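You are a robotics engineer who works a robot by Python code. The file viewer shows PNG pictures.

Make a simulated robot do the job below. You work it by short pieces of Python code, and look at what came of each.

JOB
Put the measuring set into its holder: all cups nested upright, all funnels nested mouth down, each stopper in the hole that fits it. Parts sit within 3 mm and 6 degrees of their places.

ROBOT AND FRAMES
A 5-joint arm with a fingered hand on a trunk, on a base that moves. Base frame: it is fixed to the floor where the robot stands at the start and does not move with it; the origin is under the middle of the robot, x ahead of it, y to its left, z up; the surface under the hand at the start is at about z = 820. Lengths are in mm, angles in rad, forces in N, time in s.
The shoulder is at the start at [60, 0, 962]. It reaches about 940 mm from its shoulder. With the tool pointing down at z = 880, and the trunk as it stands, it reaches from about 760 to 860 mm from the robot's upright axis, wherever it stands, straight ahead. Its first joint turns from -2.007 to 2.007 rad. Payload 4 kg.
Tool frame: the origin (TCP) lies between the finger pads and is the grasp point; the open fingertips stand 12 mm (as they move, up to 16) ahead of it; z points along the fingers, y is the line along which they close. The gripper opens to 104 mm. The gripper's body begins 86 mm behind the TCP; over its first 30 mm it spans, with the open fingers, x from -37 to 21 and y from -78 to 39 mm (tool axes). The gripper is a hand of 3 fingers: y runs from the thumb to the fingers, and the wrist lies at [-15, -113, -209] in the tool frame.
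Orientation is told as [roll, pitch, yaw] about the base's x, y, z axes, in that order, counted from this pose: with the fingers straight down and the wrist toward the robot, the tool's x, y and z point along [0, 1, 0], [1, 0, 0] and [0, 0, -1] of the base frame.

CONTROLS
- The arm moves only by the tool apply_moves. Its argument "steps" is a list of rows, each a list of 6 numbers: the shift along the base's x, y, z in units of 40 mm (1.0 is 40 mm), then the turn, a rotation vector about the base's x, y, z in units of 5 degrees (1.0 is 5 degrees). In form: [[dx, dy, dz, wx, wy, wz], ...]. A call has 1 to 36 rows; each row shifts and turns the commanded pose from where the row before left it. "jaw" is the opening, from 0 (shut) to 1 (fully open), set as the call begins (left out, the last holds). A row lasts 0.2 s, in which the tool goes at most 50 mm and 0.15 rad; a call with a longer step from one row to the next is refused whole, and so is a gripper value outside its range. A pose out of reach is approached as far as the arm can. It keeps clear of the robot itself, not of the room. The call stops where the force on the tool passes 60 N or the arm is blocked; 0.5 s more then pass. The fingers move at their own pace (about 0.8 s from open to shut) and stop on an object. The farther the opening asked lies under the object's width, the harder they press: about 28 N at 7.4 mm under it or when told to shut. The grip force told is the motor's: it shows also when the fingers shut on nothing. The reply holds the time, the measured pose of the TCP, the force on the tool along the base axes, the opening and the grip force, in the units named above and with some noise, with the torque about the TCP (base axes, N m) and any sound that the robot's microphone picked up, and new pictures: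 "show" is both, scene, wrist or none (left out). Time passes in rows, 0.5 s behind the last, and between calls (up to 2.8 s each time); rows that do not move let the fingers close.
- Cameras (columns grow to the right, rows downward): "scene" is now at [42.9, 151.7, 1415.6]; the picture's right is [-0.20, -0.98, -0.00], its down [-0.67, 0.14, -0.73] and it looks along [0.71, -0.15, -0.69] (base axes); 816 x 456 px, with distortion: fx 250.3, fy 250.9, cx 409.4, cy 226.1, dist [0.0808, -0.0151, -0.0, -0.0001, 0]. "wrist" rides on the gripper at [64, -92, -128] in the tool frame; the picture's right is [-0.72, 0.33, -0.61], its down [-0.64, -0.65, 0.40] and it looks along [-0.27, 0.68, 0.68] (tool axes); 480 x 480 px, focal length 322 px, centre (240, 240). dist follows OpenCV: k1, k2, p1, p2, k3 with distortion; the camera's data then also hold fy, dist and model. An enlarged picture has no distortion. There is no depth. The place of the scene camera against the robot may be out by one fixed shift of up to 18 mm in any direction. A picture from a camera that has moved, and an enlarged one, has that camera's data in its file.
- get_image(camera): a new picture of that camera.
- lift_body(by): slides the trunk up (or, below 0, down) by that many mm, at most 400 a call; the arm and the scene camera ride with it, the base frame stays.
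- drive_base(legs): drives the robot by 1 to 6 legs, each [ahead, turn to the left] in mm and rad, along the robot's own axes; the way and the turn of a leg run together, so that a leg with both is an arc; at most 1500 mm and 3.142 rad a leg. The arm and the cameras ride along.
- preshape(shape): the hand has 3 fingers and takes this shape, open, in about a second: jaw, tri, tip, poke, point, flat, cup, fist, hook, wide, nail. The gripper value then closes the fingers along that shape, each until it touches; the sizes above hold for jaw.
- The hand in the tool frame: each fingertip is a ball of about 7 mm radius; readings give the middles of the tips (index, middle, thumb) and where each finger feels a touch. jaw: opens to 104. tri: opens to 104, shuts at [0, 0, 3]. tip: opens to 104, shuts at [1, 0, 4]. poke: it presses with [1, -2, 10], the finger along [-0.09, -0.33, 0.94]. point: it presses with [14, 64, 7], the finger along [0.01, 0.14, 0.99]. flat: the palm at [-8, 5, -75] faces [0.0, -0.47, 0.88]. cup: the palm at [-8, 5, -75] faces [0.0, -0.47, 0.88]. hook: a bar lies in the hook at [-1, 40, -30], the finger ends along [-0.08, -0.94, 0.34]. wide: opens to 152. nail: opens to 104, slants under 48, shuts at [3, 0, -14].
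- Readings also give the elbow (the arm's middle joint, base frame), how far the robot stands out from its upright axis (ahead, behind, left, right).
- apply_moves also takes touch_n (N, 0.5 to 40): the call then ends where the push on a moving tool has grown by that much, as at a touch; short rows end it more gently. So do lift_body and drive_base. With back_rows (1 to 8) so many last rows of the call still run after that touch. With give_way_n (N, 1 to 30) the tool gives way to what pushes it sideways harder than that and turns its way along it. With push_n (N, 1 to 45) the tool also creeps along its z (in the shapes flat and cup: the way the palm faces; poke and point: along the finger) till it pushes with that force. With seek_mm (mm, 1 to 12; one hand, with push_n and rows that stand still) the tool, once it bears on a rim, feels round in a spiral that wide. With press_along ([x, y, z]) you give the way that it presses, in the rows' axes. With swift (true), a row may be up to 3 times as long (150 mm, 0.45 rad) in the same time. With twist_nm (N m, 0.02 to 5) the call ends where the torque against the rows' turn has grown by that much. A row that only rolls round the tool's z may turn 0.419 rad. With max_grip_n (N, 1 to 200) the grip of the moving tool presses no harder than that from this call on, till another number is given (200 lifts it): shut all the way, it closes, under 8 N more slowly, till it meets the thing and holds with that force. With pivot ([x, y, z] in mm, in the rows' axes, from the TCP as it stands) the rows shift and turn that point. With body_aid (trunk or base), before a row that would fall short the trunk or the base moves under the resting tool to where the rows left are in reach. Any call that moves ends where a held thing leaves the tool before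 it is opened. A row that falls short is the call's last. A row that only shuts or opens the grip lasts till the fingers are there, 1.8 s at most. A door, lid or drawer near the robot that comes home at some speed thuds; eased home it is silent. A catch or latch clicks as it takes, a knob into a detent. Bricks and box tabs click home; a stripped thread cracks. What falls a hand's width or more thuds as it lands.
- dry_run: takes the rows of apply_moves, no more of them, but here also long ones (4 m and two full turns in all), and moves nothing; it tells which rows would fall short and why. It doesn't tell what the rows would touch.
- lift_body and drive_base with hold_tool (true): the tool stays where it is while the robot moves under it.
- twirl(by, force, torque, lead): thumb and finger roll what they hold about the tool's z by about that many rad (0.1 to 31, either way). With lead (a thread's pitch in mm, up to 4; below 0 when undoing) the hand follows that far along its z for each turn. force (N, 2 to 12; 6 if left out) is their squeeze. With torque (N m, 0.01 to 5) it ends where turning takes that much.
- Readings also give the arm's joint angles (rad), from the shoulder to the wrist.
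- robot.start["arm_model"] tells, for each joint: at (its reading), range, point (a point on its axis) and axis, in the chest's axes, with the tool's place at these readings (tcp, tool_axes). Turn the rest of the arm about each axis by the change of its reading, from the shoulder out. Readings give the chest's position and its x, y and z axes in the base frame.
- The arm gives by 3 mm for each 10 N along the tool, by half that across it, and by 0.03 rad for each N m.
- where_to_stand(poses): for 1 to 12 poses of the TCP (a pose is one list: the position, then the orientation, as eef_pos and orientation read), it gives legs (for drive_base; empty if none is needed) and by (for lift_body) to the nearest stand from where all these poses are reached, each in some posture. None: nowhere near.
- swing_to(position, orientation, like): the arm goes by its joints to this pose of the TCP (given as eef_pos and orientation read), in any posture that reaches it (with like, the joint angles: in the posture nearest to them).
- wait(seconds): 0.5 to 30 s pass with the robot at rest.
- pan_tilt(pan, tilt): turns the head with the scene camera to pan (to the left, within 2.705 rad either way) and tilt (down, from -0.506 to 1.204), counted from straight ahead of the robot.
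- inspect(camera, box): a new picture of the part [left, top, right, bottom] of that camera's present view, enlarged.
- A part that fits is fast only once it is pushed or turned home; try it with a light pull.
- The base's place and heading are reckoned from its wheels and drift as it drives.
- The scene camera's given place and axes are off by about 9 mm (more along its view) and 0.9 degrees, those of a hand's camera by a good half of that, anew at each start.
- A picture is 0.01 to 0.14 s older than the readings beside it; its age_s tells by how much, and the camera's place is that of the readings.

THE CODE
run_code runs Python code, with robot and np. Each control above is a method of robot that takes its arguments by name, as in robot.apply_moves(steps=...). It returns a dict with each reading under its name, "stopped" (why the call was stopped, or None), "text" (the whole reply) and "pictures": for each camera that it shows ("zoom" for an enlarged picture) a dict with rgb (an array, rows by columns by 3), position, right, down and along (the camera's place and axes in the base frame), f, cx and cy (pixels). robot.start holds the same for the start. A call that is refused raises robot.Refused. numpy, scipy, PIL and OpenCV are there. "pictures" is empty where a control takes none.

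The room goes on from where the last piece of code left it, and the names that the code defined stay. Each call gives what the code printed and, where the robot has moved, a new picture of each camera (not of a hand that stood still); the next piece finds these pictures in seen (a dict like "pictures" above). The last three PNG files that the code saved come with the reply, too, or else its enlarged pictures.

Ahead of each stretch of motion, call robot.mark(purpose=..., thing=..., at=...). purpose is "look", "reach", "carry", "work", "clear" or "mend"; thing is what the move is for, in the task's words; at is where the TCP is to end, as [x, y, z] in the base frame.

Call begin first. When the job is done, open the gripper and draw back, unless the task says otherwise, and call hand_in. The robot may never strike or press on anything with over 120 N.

Request:
begin()

```text
The code runs in /workdir/runs/start0.
t: 0.0
eef_pos: [302.5, -573.6, 1020.0]
orientation: [0.002, 0.0, -1.199]
contact_force: [-0.2, 0.2, -0.5]
ft_torque: [-0.03, 0.02, 0.0]
opening: 103.6
finger_force: 0.1
shape: jaw
fingertips: [[6.6, 57.0, 3.0], [-11.2, 59.6, 3.8], [-0.6, -59.8, 1.6]]
joint angles: [1.196, 0.361, 0.0, 1.419, 0.0, 0.714, 0.003]
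elbow: [120.1, -146.2, 1266.1]
trunk travel left (down, up): [-475.0, 515.0]
robot x, y, heading: [0.3, -1.4, -0.0]
stands out: [340.0, 286.0, 326.0, 652.0]
chest position: [-0.8, -0.6, 961.5]
chest axes: [[1.0, 0.0, 0.0], [0.0, 1.0, 0.0001], [0.0, -0.0001, 1.0]]
head pan, tilt: [-0.202, 0.757]
at 0 s; pictures: scene, wrist
```

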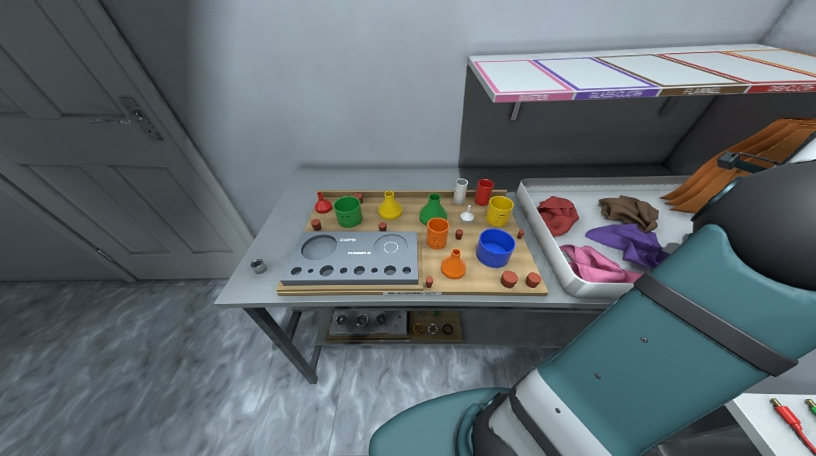

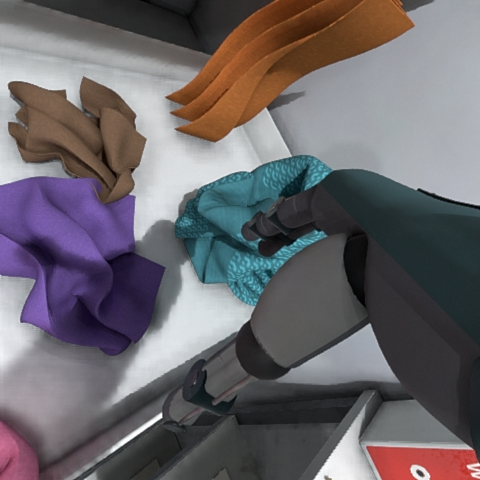

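```python
import json
print({k:(v if k!='pictures' else None) for k,v in robot.start.items() if k not in('text',)})
p=robot.start['pictures']['scene']
print({k:v for k,v in p.items() if k!='rgb'})
r=robot.inspect(camera='scene',box=[270,165,560,305])
z=r['pictures']['zoom']
print({k:v for k,v in z.items() if k!='rgb'}, z['rgb'].shape)
```

```text
{'stopped': None, 't': 0.0, 'eef_pos': [302.5, -573.6, 1020.0], 'orientation': [0.002, 0.0, -1.199], 'contact_force': [-0.2, 0.2, -0.5], 'ft_torque': [-0.03, 0.02, 0.0], 'opening': 103.6, 'finger_force': 0.1, 'shape': 'jaw', 'fingertips': [[6.6, 57.0, 3.0], [-11.2, 59.6, 3.8], [-0.6, -59.8, 1.6]], 'joint angles': [1.196, 0.361, 0.0, 1.419, 0.0, 0.714, 0.003], 'elbow': [120.1, -146.2, 1266.1], 'trunk travel left (down, up)': [-475.0, 515.0], 'robot x, y, heading': [0.3, -1.4, -0.0], 'stands out': [340.0, 286.0, 326.0, 652.0], 'chest position': [-0.8, -0.6, 961.5], 'chest axes': [[1.0, 0.0, 0.0], [0.0, 1.0, 0.0001], [0.0, -0.0001, 1.0]], 'head pan, tilt': [-0.202, 0.757], 'pictures': None, 'arm_model': {'at': [1.1959, 0.36216, 0.0, 1.41895, 0.0, 0.71454, 0.00349], 'range': [[-1.95477, 1.95477], [-0.31416, 2.70526], [0.0, 0.0], [0.03491, 2.56563], [0.0, 0.0], [-2.00713, 2.00713], [-3.00197, 3.00197]], 'point': [[60.0, 0.1, -99.9], [60.0, 0.1, 0.1], [73.2, -33.5, 95.3], [116.8, -144.3, 304.2], [160.3, -254.9, 317.1], [246.7, -474.3, 266.7], [262.1, -513.5, 210.8]], 'axis': [[0.0, -0.0001, -1.0], [0.9305, 0.3662, 0.0], [0.0, 0.0, 0.0], [0.9305, 0.3662, 0.0], [0.0, 0.0, 0.0], [0.9305, 0.3662, 0.0], [0.2204, -0.5602, -0.7985]], 'slides': [False, False, False, False, False, False, False], 'tcp': [302.4, -574.4, 57.5], 'tool_axes': [[0.9316, 0.3636, 0.0021], [0.3636, -0.9316, 0.0002], [0.002, 0.0006, -1.0]]}}
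{'position': array([  42.9,  151.7, 1415.6]), 'right': array([-2.008e-01, -9.796e-01, -1.000e-04]), 'down': array([-0.6726,  0.1379, -0.727 ]), 'along': array([ 0.7122, -0.1459, -0.6866]), 'f': 250.3, 'cx': 409.4, 'cy': 226.1, 'fy': 250.9, 'dist': array([ 0.0808, -0.0151, -0.    , -0.0001,  0.    ]), 'model': 'radial', 'age_s': 0.046}
{'position': array([  42.9,  151.7, 1415.6]), 'right': array([-2.008e-01, -9.796e-01, -1.000e-04]), 'down': array([-0.6726,  0.1379, -0.727 ]), 'along': array([ 0.7122, -0.1459, -0.6866]), 'f': 721.6, 'cx': 392.7, 'cy': 201.1, 'age_s': 0.046} (453, 816, 3)
at 0 s; pictures: 002_zoom.png
```

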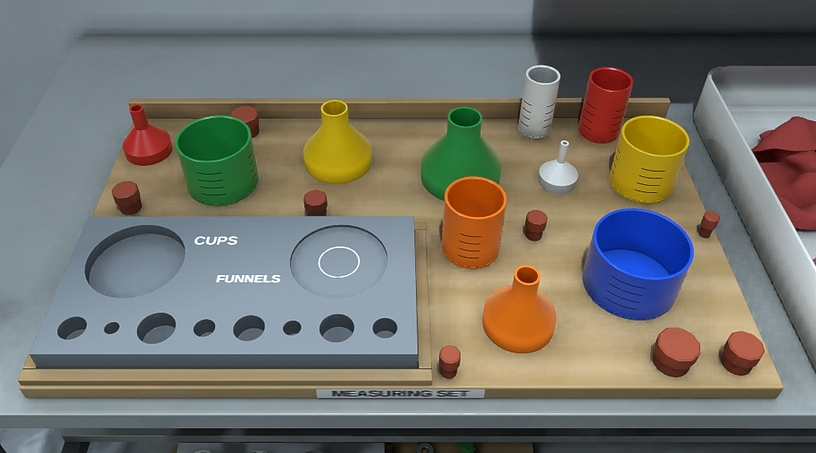

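```python
import pickle, cv2
from PIL import Image
Z={}
def zoom(name,box,cam='scene'):
    r=robot.inspect(camera=cam,box=box); z=r['pictures']['zoom']; Z[name]=z
    Image.fromarray(z['rgb']).save(name+'.png'); print(name,z['f'],z['cx'],z['cy'],z['rgb'].shape); return z
zoom('a1',[275,220,425,300])
zoom('a2',[300,175,440,245])
zoom('a3',[410,170,540,245])
```

```text
a1 1387.7 729.6 40.2 (453, 816, 3)
a2 1477.1 635.8 320.4 (453, 816, 3)
a3 1518.7 17.7 338.3 (453, 816, 3)
at 0 s; pictures: a1.png, a2.png, a3.png
```

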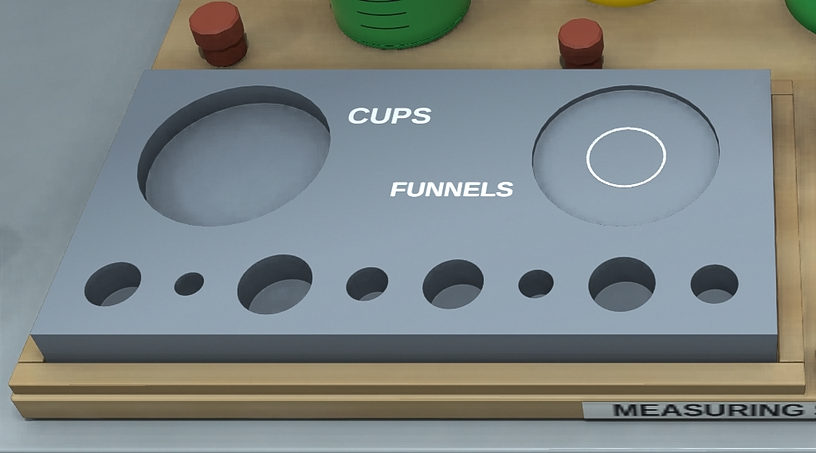

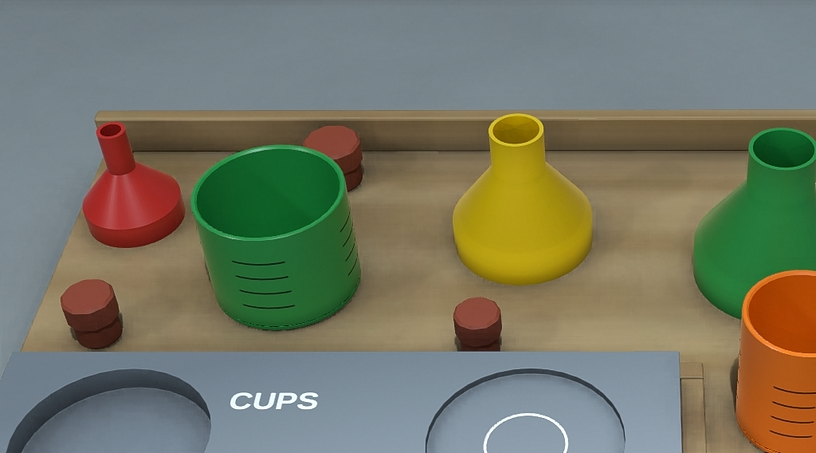

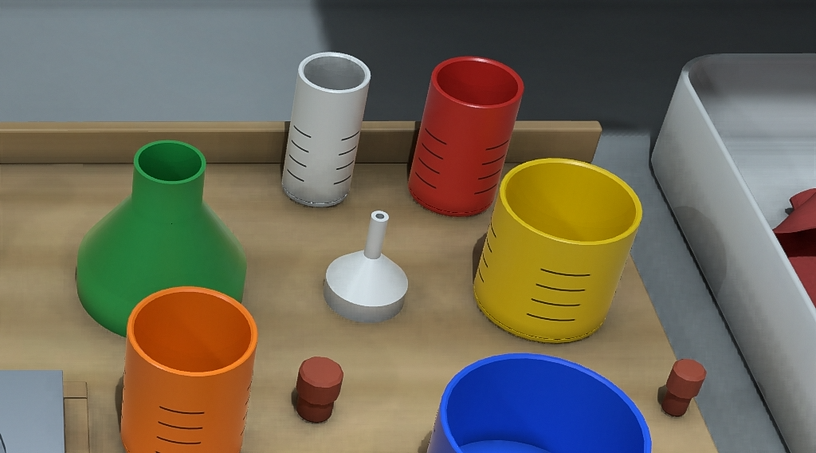

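```python
zoom('a4',[415,215,555,300])
print(robot.start['text'])
import os; print(os.getcwd())
```

```text
a4 1344.2 11.2 59.4 (453, 816, 3)
t: 0.0
eef_pos: [302.5, -573.6, 1020.0]
orientation: [0.002, 0.0, -1.199]
contact_force: [-0.2, 0.2, -0.5]
ft_torque: [-0.03, 0.02, 0.0]
opening: 103.6
finger_force: 0.1
shape: jaw
fingertips: [[6.6, 57.0, 3.0], [-11.2, 59.6, 3.8], [-0.6, -59.8, 1.6]]
joint angles: [1.196, 0.361, 0.0, 1.419, 0.0, 0.714, 0.003]
elbow: [120.1, -146.2, 1266.1]
trunk travel left (down, up): [-475.0, 515.0]
robot x, y, heading: [0.3, -1.4, -0.0]
stands out: [340.0, 286.0, 326.0, 652.0]
chest position: [-0.8, -0.6, 961.5]
chest axes: [[1.0, 0.0, 0.0], [0.0, 1.0, 0.0001], [0.0, -0.0001, 1.0]]
head pan, tilt: [-0.202, 0.757]
/workdir/runs/start0
at 0 s; pictures: a4.png
```

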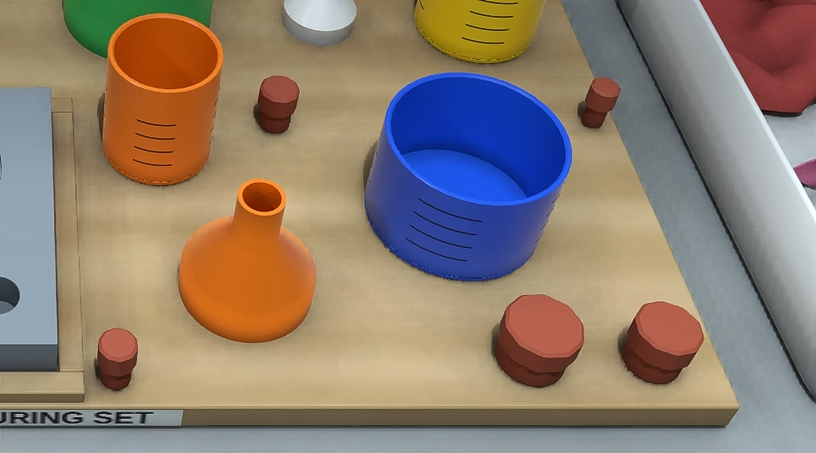

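```python
from scipy.spatial.transform import Rotation as Rot
from scipy.optimize import least_squares
S0=robot.start['pictures']['scene']
def ray(c,u,v):
    if 'dist' in c and c.get('dist') is not None:
        K=np.array([[c['f'],0,c['cx']],[0,c.get('fy',c['f']),c['cy']],[0,0,1]])
        x,y=cv2.undistortPoints(np.array([[[u,v]]],float),K,np.array(c['dist'],float))[0,0]
    else:
        x=(u-c['cx'])/c['f']; y=(v-c['cy'])/c['f']
    d=c['along']+x*c['right']+y*c['down']; return d/np.linalg.norm(d)
def bp(c,u,v,z):
    d=ray(c,u,v); return c['position']+d*(z-c['position'][2])/d[2]
for n,(u,v) in dict(tFL=(216,304),tBL=(298,168),tBmid=(463,166),tFmid=(550,303)).items(): print(n,bp(S0,u,v,820).round())
for n,(zz,u,v,z) in dict(hFL=('a1',31,334,860),hFR=('a1',778,334,860),hBL=('a1',145,70,860),hBR=('a1',770,69,860),trFR=('a4',738,408,832),trBR=('a3',594,163,832),trBL=('a2',100,151,832),
  blue=('a4',478,139,890),green=('a2',269,192,895),yel=('a3',570,200,900),ora=('a4',165,53,905),red=('a3',477,81,910),wh=('a3',334,72,915),redf=('a2',112,130,890),st1=('a4',667,327,860),st2=('a4',118,343,860)).items(): print(n,bp(Z[zz],u,v,z).round())
for z in (1100,1150,1200):
    print('shelf',z,[bp(S0,u,v,z).round() for u,v in [(468,56),(495,95),(760,44)]])
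zoom('shelf',[440,30,640,180])
```

```text
tFL [479. 560. 820.]
tBL [1131.  438.  820.]
tBmid [1004. -297.  820.]
tFmid [ 308. -270.  820.]
hFL [486. 401. 860.]
hFR [415.  52. 860.]
hBL [662. 365. 860.]
hBR [591.  16. 860.]
trFR [ 329. -275.  832.]
trBR [ 734. -365.  832.]
trBL [877. 339. 832.]
blue [ 477. -193.  890.]
green [728. 223. 895.]
yel [ 625. -276.  900.]
ora [560. -42. 905.]
red [ 730. -266.  910.]
wh [ 749. -183.  915.]
redf [814. 315. 890.]
st1 [ 364. -247.  860.]
st2 [410.  23. 860.]
shelf 1100 [array([1703., -535., 1100.]), array([1026., -388., 1100.]), array([ 1409., -2098.,  1100.])]
shelf 1150 [array([1440., -426., 1150.]), array([ 870., -302., 1150.]), array([ 1193., -1742.,  1150.])]
shelf 1200 [array([1177., -317., 1200.]), array([ 714., -217., 1200.]), array([  976., -1385.,  1200.])]
shelf 785.5 18.7 589.3 (453, 816, 3)
at 0 s; pictures: shelf.png
```

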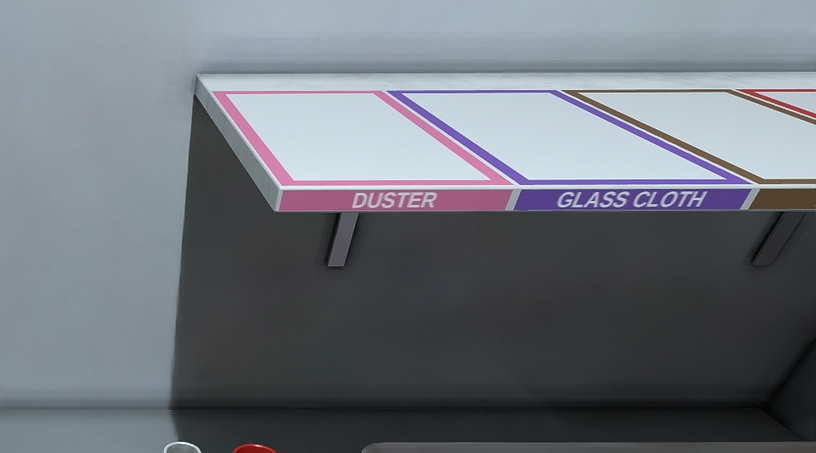

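```python
def pose(x,y,z): return [x,y,z,0,0,float(np.arctan2(y,x-60))]
P=[pose(477,-193,880),pose(728,223,890),pose(625,-276,890),pose(730,-266,900),pose(749,-183,900),pose(814,315,880),pose(364,-247,855),pose(410,23,855),pose(505,365,880),pose(590,300,1000),pose(540,80,1000),pose(440,80,880)]
r=robot.where_to_stand(poses=P); print(r['text'])
for p in P:
    r=robot.where_to_stand(poses=[p]); print(np.round(p,2),r['text'].replace('\n',' | '))
```

```text
legs: None
by: None
[ 4.77e+02 -1.93e+02  8.80e+02  0.00e+00  0.00e+00 -4.30e-01] legs: [[0.0, -0.262]] | by: 0.0
[7.28e+02 2.23e+02 8.90e+02 0.00e+00 0.00e+00 3.20e-01] legs: [[75.0, 0.0]] | by: 0.0
[ 6.25e+02 -2.76e+02  8.90e+02  0.00e+00  0.00e+00 -4.50e-01] legs: [[0.0, -0.262]] | by: 0.0
[ 7.30e+02 -2.66e+02  9.00e+02  0.00e+00  0.00e+00 -3.80e-01] legs: [[0.0, -0.785], [106.1, 0.0], [0.0, 1.047]] | by: 0.0
[ 7.49e+02 -1.83e+02  9.00e+02  0.00e+00  0.00e+00 -2.60e-01] legs: [[75.0, 0.0], [0.0, -0.524]] | by: 0.0
[8.14e+02 3.15e+02 8.80e+02 0.00e+00 0.00e+00 4.00e-01] legs: [[0.0, 0.464], [167.7, 0.0], [0.0, -0.726]] | by: 0.0
[ 3.64e+02 -2.47e+02  8.55e+02  0.00e+00  0.00e+00 -6.80e-01] legs: [[0.0, -0.262]] | by: 0.0
[4.10e+02 2.30e+01 8.55e+02 0.00e+00 0.00e+00 7.00e-02] legs: [[-75.0, 0.0], [0.0, -0.262]] | by: 0.0
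[5.05e+02 3.65e+02 8.80e+02 0.00e+00 0.00e+00 6.90e-01] legs: [[0.0, -0.262]] | by: 0.0
[5.9e+02 3.0e+02 1.0e+03 0.0e+00 0.0e+00 5.2e-01] legs: [[0.0, -0.262]] | by: 0.0
[5.4e+02 8.0e+01 1.0e+03 0.0e+00 0.0e+00 1.7e-01] legs: [[75.0, 0.0]] | by: 0.0
[4.4e+02 8.0e+01 8.8e+02 0.0e+00 0.0e+00 2.1e-01] legs: [[0.0, -0.262]] | by: 0.0
at 0 s; pictures: scene, wrist
```

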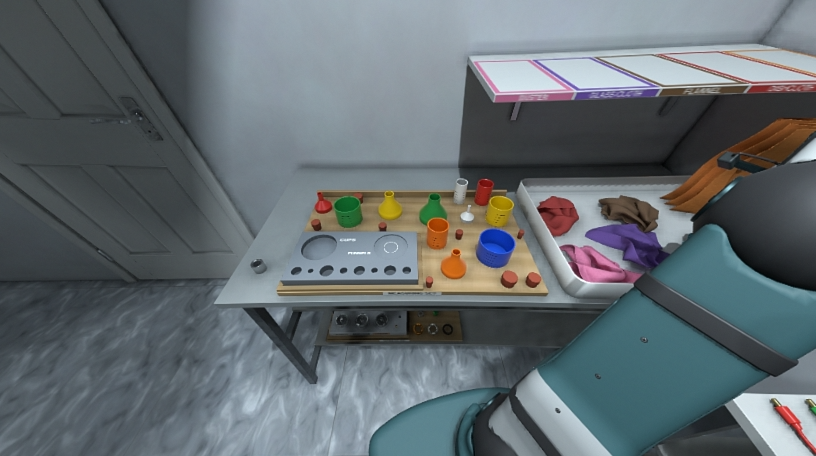

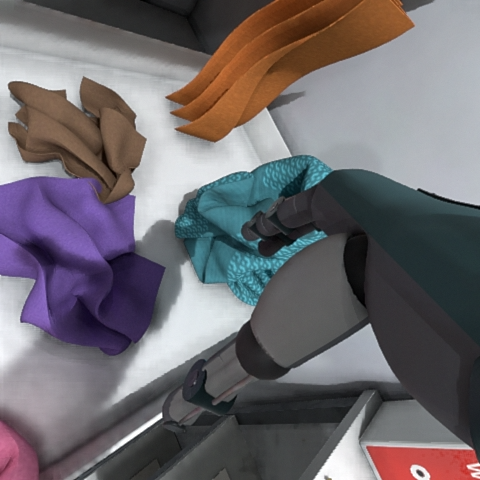

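```python
R0=np.array([[0,1,0],[1,0,0],[0,0,-1.]]).T
def ori2R(o): return Rot.from_euler('xyz',o).as_matrix()@R0
def R2ori(R): return Rot.from_matrix(R@R0.T).as_euler('xyz')
def row(p0,Ra,p1,Rb): return list((np.array(p1)-np.array(p0))/40)+list(Rot.from_matrix(Rb@Ra.T).as_rotvec()/np.radians(5))
p0=np.array(robot.start['eef_pos']);Rs=ori2R(robot.start['orientation'])
for p in P:
    r=robot.dry_run(steps=[row(p0,Rs,p[:3],ori2R(p[3:]))]); print(np.round(p,2),r['text'].replace('\n',' | '))
print(r.keys())
```

```text
[ 4.77e+02 -1.93e+02  8.80e+02  0.00e+00  0.00e+00 -4.30e-01] would fall short: row 1 (row 1: the arm can't take that pose from this posture; short by 317.0 mm and 0.576 rad; no clear posture reaches the last pose from here; it does with the tool turned by [0.105, 0.244, 0.0] rad about the base axes; with body_aid the robot looks for a place from which the rows are in reach) | fingertips at the last pose, as now bent (base frame): [[532.0, -213.0, 876.0], [526.0, -229.0, 875.0], [423.0, -169.0, 877.0]]
[7.28e+02 2.23e+02 8.90e+02 0.00e+00 0.00e+00 3.20e-01] would fall short: row 1 (row 1: the arm can't take that pose from this posture; short by 410.0 mm and 0.681 rad; no clear posture reaches the last pose from here; with body_aid the robot looks for a place from which the rows are in reach) | fingertips at the last pose, as now bent (base frame): [[781.0, 246.0, 886.0], [787.0, 230.0, 885.0], [672.0, 203.0, 887.0]]
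[ 6.25e+02 -2.76e+02  8.90e+02  0.00e+00  0.00e+00 -4.50e-01] every row is in reach | fingertips at the last pose, as now bent (base frame): [[680.0, -297.0, 886.0], [673.0, -313.0, 885.0], [572.0, -251.0, 887.0]]
[ 7.30e+02 -2.66e+02  9.00e+02  0.00e+00  0.00e+00 -3.80e-01] every row is in reach | fingertips at the last pose, as now bent (base frame): [[786.0, -283.0, 896.0], [781.0, -299.0, 895.0], [675.0, -245.0, 897.0]]
[ 7.49e+02 -1.83e+02  9.00e+02  0.00e+00  0.00e+00 -2.60e-01] every row is in reach | fingertips at the last pose, as now bent (base frame): [[807.0, -193.0, 896.0], [803.0, -210.0, 895.0], [692.0, -169.0, 897.0]]
[8.14e+02 3.15e+02 8.80e+02 0.00e+00 0.00e+00 4.00e-01] would fall short: row 1 (row 1: the arm can't take that pose from this posture; short by 668.0 mm and 1.03 rad; no clear posture reaches the last pose from here; with body_aid the robot looks for a place from which the rows are in reach) | fingertips at the last pose, as now bent (base frame): [[865.0, 342.0, 876.0], [873.0, 327.0, 875.0], [759.0, 291.0, 877.0]]
[ 3.64e+02 -2.47e+02  8.55e+02  0.00e+00  0.00e+00 -6.80e-01] would fall short: row 1 (row 1: the arm can't take that pose from this posture; short by 254.0 mm and 0.384 rad; no clear posture reaches the last pose from here; it does with the tool turned by [0.332, 0.401, 0.0] rad about the base axes; with body_aid the robot looks for a place from which the rows are in reach) | fingertips at the last pose, as now bent (base frame): [[413.0, -280.0, 851.0], [403.0, -294.0, 850.0], [318.0, -211.0, 852.0]]
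[4.10e+02 2.30e+01 8.55e+02 0.00e+00 0.00e+00 7.00e-02] would fall short: row 1 (row 1: the arm can't take that pose from this posture; short by 579.0 mm and 1.187 rad; no clear posture reaches the last pose from here; it does with the tool turned by [-0.035, 0.524, 0.0] rad about the base axes; with body_aid the robot looks for a place from which the rows are in reach) | fingertips at the last pose, as now bent (base frame): [[467.0, 32.0, 851.0], [470.0, 15.0, 850.0], [351.0, 18.0, 852.0]]
[5.05e+02 3.65e+02 8.80e+02 0.00e+00 0.00e+00 6.90e-01] would fall short: row 1 (row 1: the arm can't take that pose from this posture; short by 908.0 mm and 1.78 rad; no clear posture reaches the last pose from here; it does with the tool turned by [-0.175, 0.209, 0.0] rad about the base axes; with body_aid the robot looks for a place from which the rows are in reach) | fingertips at the last pose, as now bent (base frame): [[546.0, 406.0, 876.0], [557.0, 393.0, 875.0], [459.0, 327.0, 877.0]]
[5.9e+02 3.0e+02 1.0e+03 0.0e+00 0.0e+00 5.2e-01] would fall short: row 1 (row 1: the arm can't take that pose from this posture; short by 833.0 mm and 1.588 rad; no clear posture reaches the last pose from here; it does with the tool turned by [-0.122, 0.227, 0.0] rad about the base axes; with body_aid the robot looks for a place from which the rows are in reach) | fingertips at the last pose, as now bent (base frame): [[637.0, 333.0, 996.0], [647.0, 319.0, 995.0], [539.0, 270.0, 997.0]]
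[5.4e+02 8.0e+01 1.0e+03 0.0e+00 0.0e+00 1.7e-01] would fall short: row 1 (row 1: the arm can't take that pose from this posture; short by 619.0 mm and 1.239 rad; no clear posture reaches the last pose from here; it does with the base 100.0 mm ahead and 0.0 to the left and the trunk moved by 150.0; it does with the tool turned by [-0.035, 0.262, 0.0] rad about the base axes; with body_aid the robot looks for a place from which the rows are in reach) | fingertips at the last pose, as now bent (base frame): [[596.0, 95.0, 996.0], [600.0, 78.0, 995.0], [482.0, 69.0, 997.0]]
[4.4e+02 8.0e+01 8.8e+02 0.0e+00 0.0e+00 2.1e-01] would fall short: row 1 (row 1: the arm can't take that pose from this posture; short by 632.0 mm and 1.326 rad; no clear posture reaches the last pose from here; it does with the tool turned by [-0.105, 0.506, 0.0] rad about the base axes; with body_aid the robot looks for a place from which the rows are in reach) | fingertips at the last pose, as now bent (base frame): [[495.0, 97.0, 876.0], [500.0, 81.0, 875.0], [382.0, 67.0, 877.0]]
dict_keys(['stopped', 'text', 'would fall short', 'fingertips at the last pose, as now bent (base frame)', 'pictures'])
at 0 s; pictures: scene, wrist
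```

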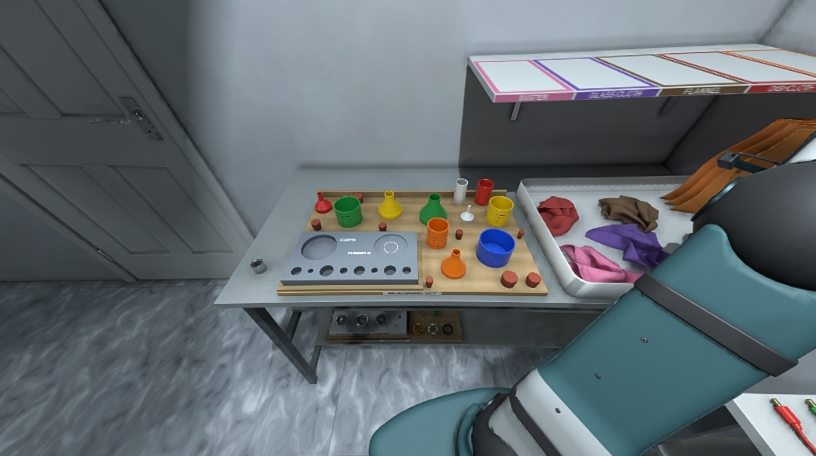

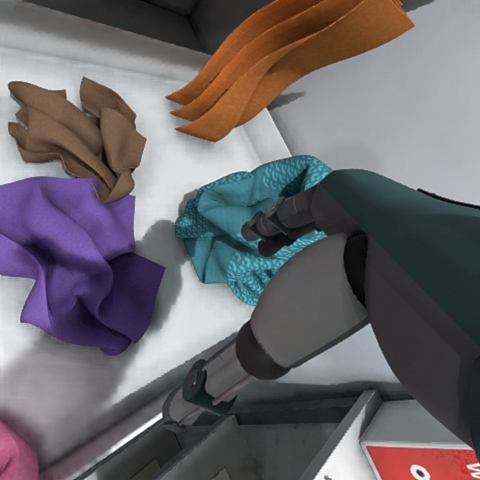

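```python
import time,re
SH=np.array([60.,-1.0])
def cyl(r,a,z,pitch=0):
    p=np.array([SH[0]+r*np.cos(a),SH[1]+r*np.sin(a),z]); R=ori2R([0,pitch,a]); return p,R
def rows_through(p,R,way):
    out=[]
    for q,Q in way:
        out.append(row(p,R,q,Q)); p,R=q,Q
    return out
t0=time.time()
for h in (0,150,250,350):
  for a in (-0.6,-0.2,0.2,0.6):
    z=870-h
    way=[cyl(720,-1.196,z)]+[cyl(720,aa,z) for aa in np.linspace(-1.196,a,9)[1:]]
    rs=list(range(700,280,-30)); way+=[cyl(rr,a,z) for rr in rs]
    r=robot.dry_run(steps=rows_through(p0,Rs,way)); s=r.get('would fall short')
    print(h,a,str(s)[:150])
print(time.time()-t0, rs)
```

```text
0 -0.6 row 21, 22, 23 (row 21: the arm can't take that pose from this posture; short by 30.0 mm and 0.017 rad; no clear posture reaches the last pose from he
0 -0.2 row 21, 22, 23 (row 21: the arm can't take that pose from this posture; short by 20.0 mm and 0.017 rad; no clear posture reaches the last pose from he
0 0.2 row 21, 22, 23 (row 21: the arm can't take that pose from this posture; short by 30.0 mm and 0.017 rad; no clear posture reaches the last pose from he
0 0.6 row 22, 23 (row 22: joint 3 at its end (1 is at the shoulder); short by 30.0 mm and 0.017 rad; no clear posture reaches the last pose from here; it do
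150 -0.6 row 21, 22, 23 (row 21: the arm can't take that pose from this posture; short by 30.0 mm and 0.017 rad; no clear posture reaches the last pose from he
150 -0.2 row 21, 22, 23 (row 21: joint 3 at its end (1 is at the shoulder); short by 20.0 mm and 0.017 rad; no clear posture reaches the last pose from here; i
150 0.2 row 21, 22, 23 (row 21: the arm can't take that pose from this posture; short by 30.0 mm and 0.017 rad; no clear posture reaches the last pose from he
150 0.6 row 21, 22, 23 (row 21: joint 3 at its end (1 is at the shoulder); short by 20.0 mm and 0.017 rad; no clear posture reaches the last pose from here; i
250 -0.6 row 21, 22, 23 (row 21: the arm can't take that pose from this posture; short by 30.0 mm and 0.017 rad; no clear posture reaches the last pose from he
250 -0.2 row 21, 22, 23 (row 21: the arm can't take that pose from this posture; short by 20.0 mm and 0.017 rad; no clear posture reaches the last pose from he
250 0.2 row 20, 21, 22, 23 (row 20: the arm can't take that pose from this posture; short by 10.0 mm and 0.017 rad; no clear posture reaches the last pose fro
250 0.6 row 21, 22, 23 (row 21: the arm can't take that pose from this posture; short by 10.0 mm and 0.017 rad; no clear posture reaches the last pose from he
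350 -0.6 row 21, 22, 23 (row 21: the arm can't take that pose from this posture; short by 30.0 mm and 0.017 rad; no clear posture reaches the last pose from he
350 -0.2 row 21, 22, 23 (row 21: the arm can't take that pose from this posture; short by 20.0 mm and 0.017 rad; no clear posture reaches the last pose from he
350 0.2 row 21, 22, 23 (row 21: the arm can't take that pose from this posture; short by 31.0 mm and 0.017 rad; no clear posture reaches the last pose from he
350 0.6 row 21, 22, 23 (row 21: the arm can't take that pose from this posture; short by 20.0 mm and 0.017 rad; no clear posture reaches the last pose from he
8.806086540222168 [700, 670, 640, 610, 580, 550, 520, 490, 460, 430, 400, 370, 340, 310]
at 0 s; pictures: scene, wrist
```

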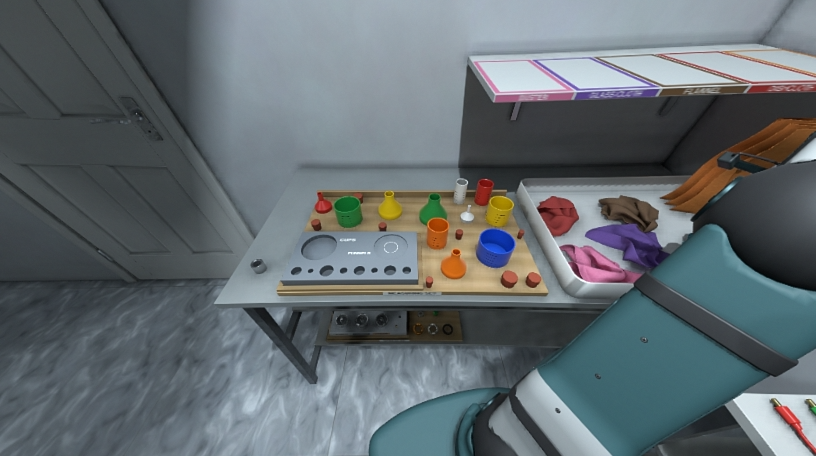

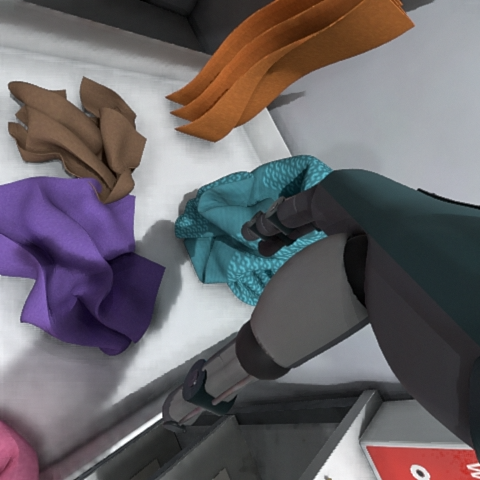

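```python
AM=robot.start['arm_model']
AT=np.array(AM['at']);PT=np.array(AM['point']);AX=np.array(AM['axis']);RG=np.array(AM['range'])
TCP0=np.array(AM['tcp']);TA=np.array(AM['tool_axes'])
print(TA, ori2R(robot.start['orientation']))
TR0=TA.T  # columns = tool axes
u_,s_,v_=np.linalg.svd(TR0);TR0=u_@v_
IDX=[0,1,3,5,6]
def fk(q):
    R=np.eye(3);t=np.zeros(3)
    for i in IDX:
        a=AX[i]/np.linalg.norm(AX[i]);Ri=Rot.from_rotvec(a*(q[i]-AT[i])).as_matrix()
        t=t+R@(PT[i]-Ri@PT[i]);R=R@Ri
    return R@TCP0+t,R@TR0
def ik(p,zdir,q0=None):
    q=np.array(AT if q0 is None else q0,float)
    if q0 is None: q[0]=-np.arctan2(p[1],p[0]-60)
    def res(x):
        qq=q.copy();qq[IDX]=x;pp,RR=fk(qq);return np.r_[pp-p,300*(RR[:,2]-zdir)]
    s=least_squares(res,q[IDX],bounds=(RG[IDX,0],RG[IDX,1]));q[IDX]=s.x
    return q,np.linalg.norm(s.fun)
CH=np.array(robot.start['chest position'])
for p in P:
    q,e=ik(np.array(p[:3])-CH,np.array([0,0,-1.]));pp,RR=fk(q)
    print(np.round(p[:3]),q.round(3),round(e,1),R2ori(RR).round(4),round(np.arctan2(p[1]-CH[1],p[0]-60-CH[0]),4), round((np.arctan2(p[1]-CH[1],p[0]-60-CH[0])-R2ori(RR)[2])*np.hypot(p[0]-60-CH[0],p[1]-CH[1]),2))
```

```text
[[ 9.316e-01  3.636e-01  2.100e-03]
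 [ 3.636e-01 -9.316e-01  2.000e-04]
 [ 2.000e-03  6.000e-04 -1.000e+00]] [[ 9.31674399e-01  3.63289612e-01  1.86335128e-03]
 [ 3.63288886e-01 -9.31676262e-01  7.26578740e-04]
 [ 1.99999867e-03  0.00000000e+00 -9.99998000e-01]]
[ 477 -193  880] [0.465 0.059 0.    2.243 0.    0.194 0.   ] 0.0 [-0.      0.     -0.4646] -0.4316 15.2
[728 223 890] [-0.301  0.704  0.     1.246  0.     0.545  0.   ] 0.0 [0.    0.    0.301] 0.3226 15.24
[ 625 -276  890] [0.477 0.481 0.    1.616 0.    0.399 0.   ] 0.0 [-0.      0.     -0.4772] -0.453 15.22
[ 730 -266  900] [0.398 0.752 0.    1.135 0.    0.609 0.   ] 0.0 [ 0.     -0.     -0.3979] -0.3767 15.24
[ 749 -183  900] [0.28  0.724 0.    1.183 0.    0.589 0.   ] 0.0 [ 0.     -0.     -0.2799] -0.2585 15.24
[814 315 880] [-0.377  1.285  0.     0.215  0.     0.968  0.005] 14.3 [ 0.003  -0.0284  0.3731] 0.396 18.73
[ 364 -247  855] [ 0.718 -0.071  0.     2.48   0.     0.088  0.   ] 0.0 [-0.      0.     -0.7185] -0.6798 15.17
[410  23 855] [-0.025 -0.175  0.     2.566  0.     0.122 -0.003] 7.9 [-0.0018  0.0164  0.0274] 0.0672 13.98
[505 365 880] [-0.661  0.356  0.     1.84   0.     0.3    0.   ] 0.0 [-0.      0.      0.6605] 0.6869 15.19
[ 590  300 1000] [-0.49   0.329  0.     1.52   0.     0.647  0.   ] 0.0 [-0.      0.      0.4903] 0.5153 15.22
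[ 540   80 1000] [-0.135 -0.024  0.     1.962  0.     0.558  0.   ] 0.0 [0.     0.     0.1349] 0.1661 15.23
[440  80 880] [-0.17  -0.139  0.     2.457  0.     0.178  0.   ] 0.0 [-0.      0.      0.1695] 0.2086 15.21
at 0 s; pictures: none, as the robot has not moved
```

```python
SH=CH[:2]+[60,0.1]
def yaw_at(p):
    d=np.array(p[:2])-SH; r=np.hypot(*d); return np.arctan2(d[1],d[0])-np.arcsin(15.22/r)
def cyl(r,a,z,pitch=0):
    p=np.array([SH[0]+r*np.cos(a),SH[1]+r*np.sin(a),z]); R=ori2R([0,pitch,yaw_at(p)]); return p,R
for h in (-100,0,100,200,300):
  for a in (-0.6,0.0,0.6):
    z=860-h
    way=[cyl(650,-1.17,z)]+[cyl(650,aa,z) for aa in np.linspace(-1.17,a,10)[1:]]
    rs=list(range(500,240,-10)); way+=[cyl(rr,a,z) for rr in rs]
    r=robot.dry_run(steps=rows_through(p0,Rs,way)); s=str(r.get('would fall short'))
    m=re.search(r'row (\d+)',s); k=int(m.group(1)) if m else None
    print(h,a,'first fail r=',rs[k-11] if k and k>10 else k, s[s.find('('):][:110])
```

```text
-100 -0.6 first fail r= 370 (row 24: joint 2 at its end (1 is at the shoulder); short by 8.0 mm and 0.0 rad; the last pose is in reach wit
-100 0.0 first fail r= 370 (row 24: joint 2 at its end (1 is at the shoulder); short by 9.0 mm and 0.0 rad; the last pose is in reach wit
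-100 0.6 first fail r= 370 (row 24: joint 2 at its end (1 is at the shoulder); short by 10.0 mm and 0.0 rad; the last pose is in reach wi
0 -0.6 first fail r= 350 (row 26: joint 3 at its end (1 is at the shoulder); short by 12.0 mm and 0.0 rad; the last pose is in reach wi
0 0.0 first fail r= 350 (row 26: joint 3 at its end (1 is at the shoulder); short by 12.0 mm and 0.0 rad; the last pose is in reach wi
0 0.6 first fail r= 360 (row 25: joint 3 at its end (1 is at the shoulder); short by 4.0 mm and 0.0 rad; the last pose is in reach wit
100 -0.6 first fail r= 380 (row 23: joint 3 at its end (1 is at the shoulder); short by 5.0 mm and 0.0 rad; the last pose is in reach wit
100 0.0 first fail r= 380 (row 23: joint 3 at its end (1 is at the shoulder); short by 5.0 mm and 0.0 rad; the last pose is in reach wit
100 0.6 first fail r= 380 (row 23: joint 3 at its end (1 is at the shoulder); short by 6.0 mm and 0.0 rad; the last pose is in reach wit
200 -0.6 first fail r= 360 (row 25: joint 3 at its end (1 is at the shoulder); short by 8.0 mm and 0.0 rad; the last pose is in reach wit
200 0.0 first fail r= 360 (row 25: joint 3 at its end (1 is at the shoulder); short by 9.0 mm and 0.0 rad; the last pose is in reach wit
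200 0.6 first fail r= 360 (row 25: joint 3 at its end (1 is at the shoulder); short by 9.0 mm and 0.0 rad; the last pose is in reach wit
300 -0.6 first fail r= 300 (row 31: joint 3 at its end (1 is at the shoulder); short by 3.0 mm and 0.0 rad; the last pose is in reach wit
300 0.0 first fail r= 300 (row 31: joint 3 at its end (1 is at the shoulder); short by 4.0 mm and 0.0 rad; the last pose is in reach wit
300 0.6 first fail r= 300 (row 31: joint 3 at its end (1 is at the shoulder); short by 4.0 mm and 0.0 rad; the last pose is in reach wit
at 0 s; pictures: scene, wrist
```

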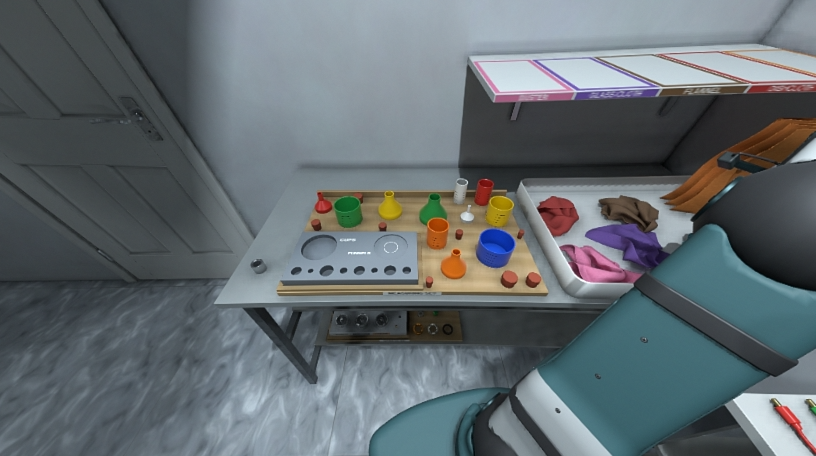

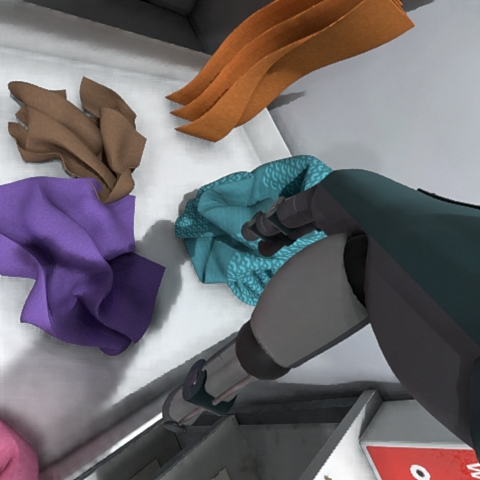

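```python
def mosaic(cam,box,tw,th,F=None,ov=0.15):
    l,t,rr,b=box
    nx=max(1,int(np.ceil((rr-l-tw*ov)/(tw*(1-ov)))));ny=max(1,int(np.ceil((b-t-th*ov)/(th*(1-ov)))))
    xs=np.linspace(l,rr-tw,nx) if nx>1 else [(l+rr-tw)/2]; ys=np.linspace(t,b-th,ny) if ny>1 else [(t+b-th)/2]
    W0,H0=(816,456) if cam=='scene' else (480,480)
    T=[]
    for y in ys:
        for x in xs:
            x=min(max(x,0),W0-tw);y=min(max(y,0),H0-th)
            T.append(robot.inspect(camera=cam,box=[int(x),int(y),int(x)+tw,int(y)+th])['pictures']['zoom'])
    F=F or max(z['f'] for z in T)
    x0=min((0-z['cx'])/z['f'] for z in T);x1=max((z['rgb'].shape[1]-z['cx'])/z['f'] for z in T)
    y0=min((0-z['cy'])/z['f'] for z in T);y1=max((z['rgb'].shape[0]-z['cy'])/z['f'] for z in T)
    W=int((x1-x0)*F);H=int((y1-y0)*F);cx=-x0*F;cy=-y0*F
    acc=np.zeros((H,W,3),np.float32);wt=np.zeros((H,W),np.float32)
    for z in T:
        s=F/z['f'];M=np.array([[s,0,cx-s*z['cx']],[0,s,cy-s*z['cy']]])
        h,w=z['rgb'].shape[:2]
        ww=np.outer(np.clip(np.minimum(np.arange(h),np.arange(h)[::-1])/15,0,1),np.clip(np.minimum(np.arange(w),np.arange(w)[::-1])/15,0,1)).astype(np.float32)
        a=cv2.warpAffine(z['rgb'].astype(np.float32),M,(W,H),flags=cv2.INTER_CUBIC);ww=cv2.warpAffine(ww,M,(W,H))
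        acc+=a*ww[...,None];wt+=ww
    out=dict(rgb=np.clip(acc/np.maximum(wt,1e-6)[...,None],0,255).astype(np.uint8),f=F,cx=cx,cy=cy,cam=cam,tiles=T)
    for k in('position','right','down','along'): out[k]=np.mean([z[k] for z in T],0)
    return out
t0=time.time()
M0=mosaic('scene',[268,168,560,304],134,74,F=1500)
print(time.time()-t0,M0['rgb'].shape,M0['cx'],M0['cy'],len(M0['tiles']),[ (z['f'],z['position'].round(1)) for z in M0['tiles']])
Image.fromarray(M0['rgb']).save('M0.png')
```

```text
7.565613269805908 (811, 1720, 3) 833.3549853848652 346.49237188681707 6 [(1539.5, array([  42.9,  151.7, 1415.6])), (1533.8, array([  42.9,  151.7, 1415.6])), (1539.5, array([  42.9,  151.7, 1415.6])), (1544.3, array([  42.9,  151.7, 1415.6])), (1533.8, array([  42.9,  151.7, 1415.6])), (1546.0, array([  42.9,  151.7, 1415.6]))]
at 0 s; pictures: M0.png
```

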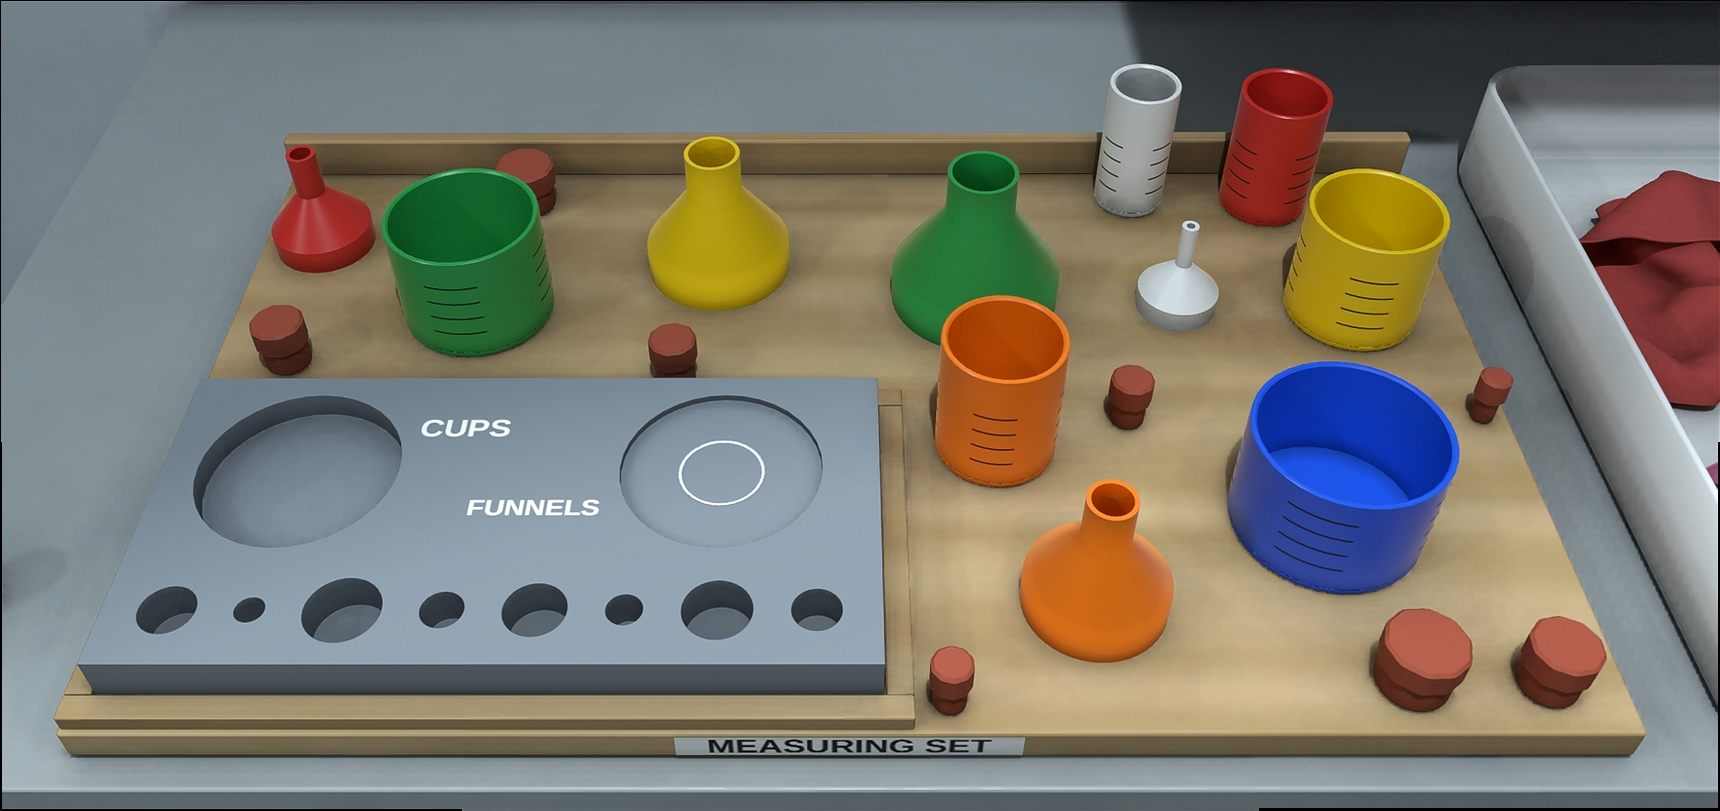

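```python
from scipy.ndimage import map_coordinates, gaussian_filter, gaussian_filter1d
def proj(c,X):
    d=np.atleast_2d(X)-c['position'];w=d@c['along']
    return np.c_[c['cx']+c['f']*(d@c['right'])/w,c['cy']+c['f']*(d@c['down'])/w]
def bpn(c,uv,z):
    uv=np.atleast_2d(uv);d=c['along']+np.outer((uv[:,0]-c['cx'])/c['f'],c['right'])+np.outer((uv[:,1]-c['cy'])/c['f'],c['down'])
    return c['position']+d*((z-c['position'][2])/d[:,2])[:,None]
def circ(C,th): return np.c_[C[0]+C[3]*np.cos(th),C[1]+C[3]*np.sin(th),np.full(len(th),C[2])]
def cres(c,uv,C):
    # signed pixel distance of image points from the projected horizontal circle C=(x,y,z,r)
    X=bpn(c,uv,C[2]);th=np.arctan2(X[:,1]-C[1],X[:,0]-C[0])
    for _ in range(2):
        a=proj(c,circ(C,th));t=(proj(c,circ(C,th+1e-3))-a)/1e-3
        th=th+np.clip(((uv-a)*t).sum(1)/(t*t).sum(1),-.3,.3)
    a=proj(c,circ(C,th));t=proj(c,circ(C,th+1e-3))-a;t/=np.linalg.norm(t,axis=1)[:,None]
    return (uv-a)[:,0]*t[:,1]-(uv-a)[:,1]*t[:,0]
def edges(c,C,w=5,arc=(0,360),n=90,thr=3,sig=1.0):
    # arc in degrees, 0 = side facing the camera, counter-clockwise from above
    if '_s' not in c: c['_s']=gaussian_filter(c['rgb'].astype(np.float32),(0.7,0.7,0))
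    a0=np.arctan2(c['position'][1]-C[1],c['position'][0]-C[0])
    arcs=[arc] if np.isscalar(arc[0]) else arc
    th=np.concatenate([a0+np.radians(np.linspace(a,b,max(4,int(n*(b-a)/360)),endpoint=False)) for a,b in arcs])
    a=proj(c,circ(C,th));t=proj(c,circ(C,th+1e-3))-a;t/=np.linalg.norm(t,axis=1)[:,None];nn=np.c_[t[:,1],-t[:,0]]
    s=np.arange(-w-2,w+2.01,0.25);out=[]
    H,W=c['rgb'].shape[:2]
    for p,nv,tv in zip(a,nn,t):
        if not(w+3<p[0]<W-w-3 and w+3<p[1]<H-w-3): continue
        pr=0
        for o in(-1.5,0,1.5):
            q=p+np.outer(s,nv)+o*tv
            pr=pr+np.stack([map_coordinates(c['_s'][...,k],[q[:,1],q[:,0]],order=1) for k in range(3)],1)/3
        g=np.linalg.norm(gaussian_filter1d(pr,2*sig,axis=0,order=1),axis=1)*4
        gg=g*np.exp(-0.5*(s/(w*1.2))**2)
        i=8+np.argmax(gg[8:-8])
        while 0<i<len(g)-1 and g[i+1]>g[i]: i+=1
        while 0<i<len(g)-1 and g[i-1]>g[i]: i-=1
        if g[i]<thr or i<6 or i>len(s)-7: continue
        d=0.5*(g[i-1]-g[i+1])/(g[i-1]-2*g[i]+g[i+1]-1e-9)
        out.append(p+(s[i]+0.25*d)*nv)
    return np.array(out).reshape(-1,2)
def fitc(c,C,arc=(0,360),ws=(7,4,2.5),free=(0,1,3),n=90,thr=3):
    C=np.array(C,float);free=list(free)
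    for w in ws:
        uv=edges(c,C,w,arc,n,thr)
        def f(x):
            D=C.copy();D[free]=x;return cres(c,uv,D)
        s=least_squares(f,C[free],loss='cauchy',f_scale=0.3*w**.7);C[free]=s.x
    e=f(s.x);ok=np.abs(e)<max(1.0,2.5*np.median(np.abs(e)))
    return C,uv[ok],np.sqrt(np.mean(e[ok]**2))
def init_c(c,pts,z):
    X=bpn(c,np.array(pts,float),z)
    s=np.linalg.lstsq(np.c_[2*X[:,:2],np.ones(len(X))],(X[:,:2]**2).sum(1),rcond=None)[0]
    return np.array([s[0],s[1],z,np.sqrt(s[2]+s[0]**2+s[1]**2)])
def draw(c,Cs=(),pts=(),box=None,k=1,name='o.png',cols=None):
    im=c['rgb'];l,t=0,0
    if box is not None: l,t,r_,b=[int(v) for v in box];l=max(l,0);t=max(t,0);im=im[t:b,l:r_]
    im=cv2.resize(im,None,fx=k,fy=k,interpolation=cv2.INTER_CUBIC)
    T=lambda uv:((uv-[l,t]+0.5)*k-0.5)
    for i,C in enumerate(Cs):
        uv=T(proj(c,circ(C,np.linspace(0,2*np.pi,120))))
        cv2.polylines(im,[(uv*16).astype(np.int32)],True,cols[i] if cols else (255,0,255),1,cv2.LINE_AA,4)
    for P_ in pts:
        for p in T(np.atleast_2d(P_)): cv2.circle(im,(int(p[0]*16),int(p[1]*16)),16,(0,255,255),-1,cv2.LINE_AA,4)
    if name: Image.fromarray(im).save(name)
    return im
ZT=832.
ini={ 
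'cupB':([(1250,425),(1459,452),(1335,361),(1375,516)],890),
'cupG':([(383,227),(541,205),(475,169),(450,266)],895),
'cupY':([(1308,200),(1449,222),(1368,169),(1390,253)],900),
'cupO':([(941,341),(1069,345),(1002,296),(1008,383)],905),
'cupR':([(1240,90),(1332,98),(1280,68),(1292,117)],910),
'cupW':([(1110,82),(1181,87),(1143,64),(1148,103)],915),
'funG':([(947,172),(1019,173),(982,151),(984,193)],920),
'funY':([(684,153),(739,152),(713,137),(711,168)],912),
'funO':([(1086,498),(1139,501),(1111,480),(1114,520)],905),
'funR':([(286,155),(315,152),(302,146),(299,161)],895),
'funW':([(1182,226),(1199,227),(1190,221),(1191,232)],888),
'sA':([(250,324),(303,318),(281,305),(272,337)],860),
'sB':([(497,166),(552,163),(527,149),(523,180)],860),
'sC':([(648,340),(696,339),(673,323),(671,356)],860),
'sD':([(1110,380),(1154,382),(1130,364),(1134,397)],860),
'sE':([(1477,378),(1512,383),(1491,366),(1498,394)],860),
'sF':([(930,664),(974,665),(952,646),(953,684)],860),
'sG':([(1383,640),(1472,650),(1420,608),(1435,681)],860),
'sH':([(1529,642),(1606,654),(1557,616),(1577,679)],860),
'h1':([(135,615),(197,603),(174,586),(158,634)],860),
'h2':([(233,612),(266,607),(253,597),(245,622)],860),
'h3':([(300,616),(383,603),(350,578),(333,642)],860),
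'h4':([(418,612),(465,607),(445,591),(438,628)],860),
'h5':([(501,612),(568,607),(539,583),(530,637)],860),
'h6':([(605,610),(643,609),(626,594),(622,625)],860),
'h7':([(680,611),(753,608),(719,580),(715,640)],860),
'h8':([(791,610),(843,609),(817,588),(817,631)],860),
'hC':([(193,488),(402,450),(325,395),(270,547)],860),
'hF':([(619,474),(823,466),(727,395),(717,547)],860),
}
F0={}
for n,(pts,z) in ini.items():
    C=init_c(M0,pts,z)
    C,uv,e=fitc(M0,C,ws=(2.5,1.8,1.5),arc=(80,280) if n=='sB' else (0,360));F0[n]=(C,uv);print(n,C.round(1),len(uv),round(e,2))
draw(M0,[v[0] for v in F0.values()],name='o.png');
```

```text
cupB [ 479.6 -193.3  890.    48.8] 90 0.27
cupG [729.3 223.4 895.   43.2] 85 0.4
cupY [ 625.2 -276.1  900.    37.9] 90 0.36
cupO [561.6 -42.  905.   32.1] 90 0.3
cupR [ 730.5 -266.6  910.    26.1] 64 0.5
cupW [ 749.  -183.3  915.    21.2] 77 0.24
funG [677.5 -62.2 920.   19.6] 90 0.14
funY [735.9  80.3 912.   15.9] 90 0.1
funO [449.9 -59.2 905.   12.1] 89 0.19
funR [807.3 312.8 895.    7. ] 71 0.39
funW [ 646.7 -176.3  888.     4.7] 90 0.07
sA [699.9 329.6 860.   14.4] 86 0.28
sB [819.3 188.6 860.   16.2] 46 0.22
sC [642.7 118.4 860.   13. ] 84 0.25
sD [ 562.9 -115.9  860.    11.3] 85 0.22
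sE [ 525.7 -304.7  860.     8.3] 85 0.17
sF [409.   23.3 860.    9.8] 86 0.28
sG [ 377.4 -187.7  860.    19.1] 84 0.47
sH [ 363.6 -247.9  860.    16. ] 88 0.37
h1 [509.5 365.9 860.   13.3] 90 0.09
h2 [502.  329.2 860.    7. ] 90 0.04
h3 [493.5 287.8 860.   18. ] 90 0.11
h4 [484.4 243.4 860.   10.1] 90 0.05
h5 [475.9 202.  860.   14.9] 90 0.1
h6 [467.8 162.1 860.    8.6] 90 0.06
h7 [459.3 120.6 860.   16.5] 90 0.1
h8 [450.2  76.1 860.   11.8] 90 0.07
hC [586.8 311.7 860.   50.3] 90 0.26
hF [544.7 106.  860.   50.5] 90 0.24
at 0 s; pictures: o.png
```

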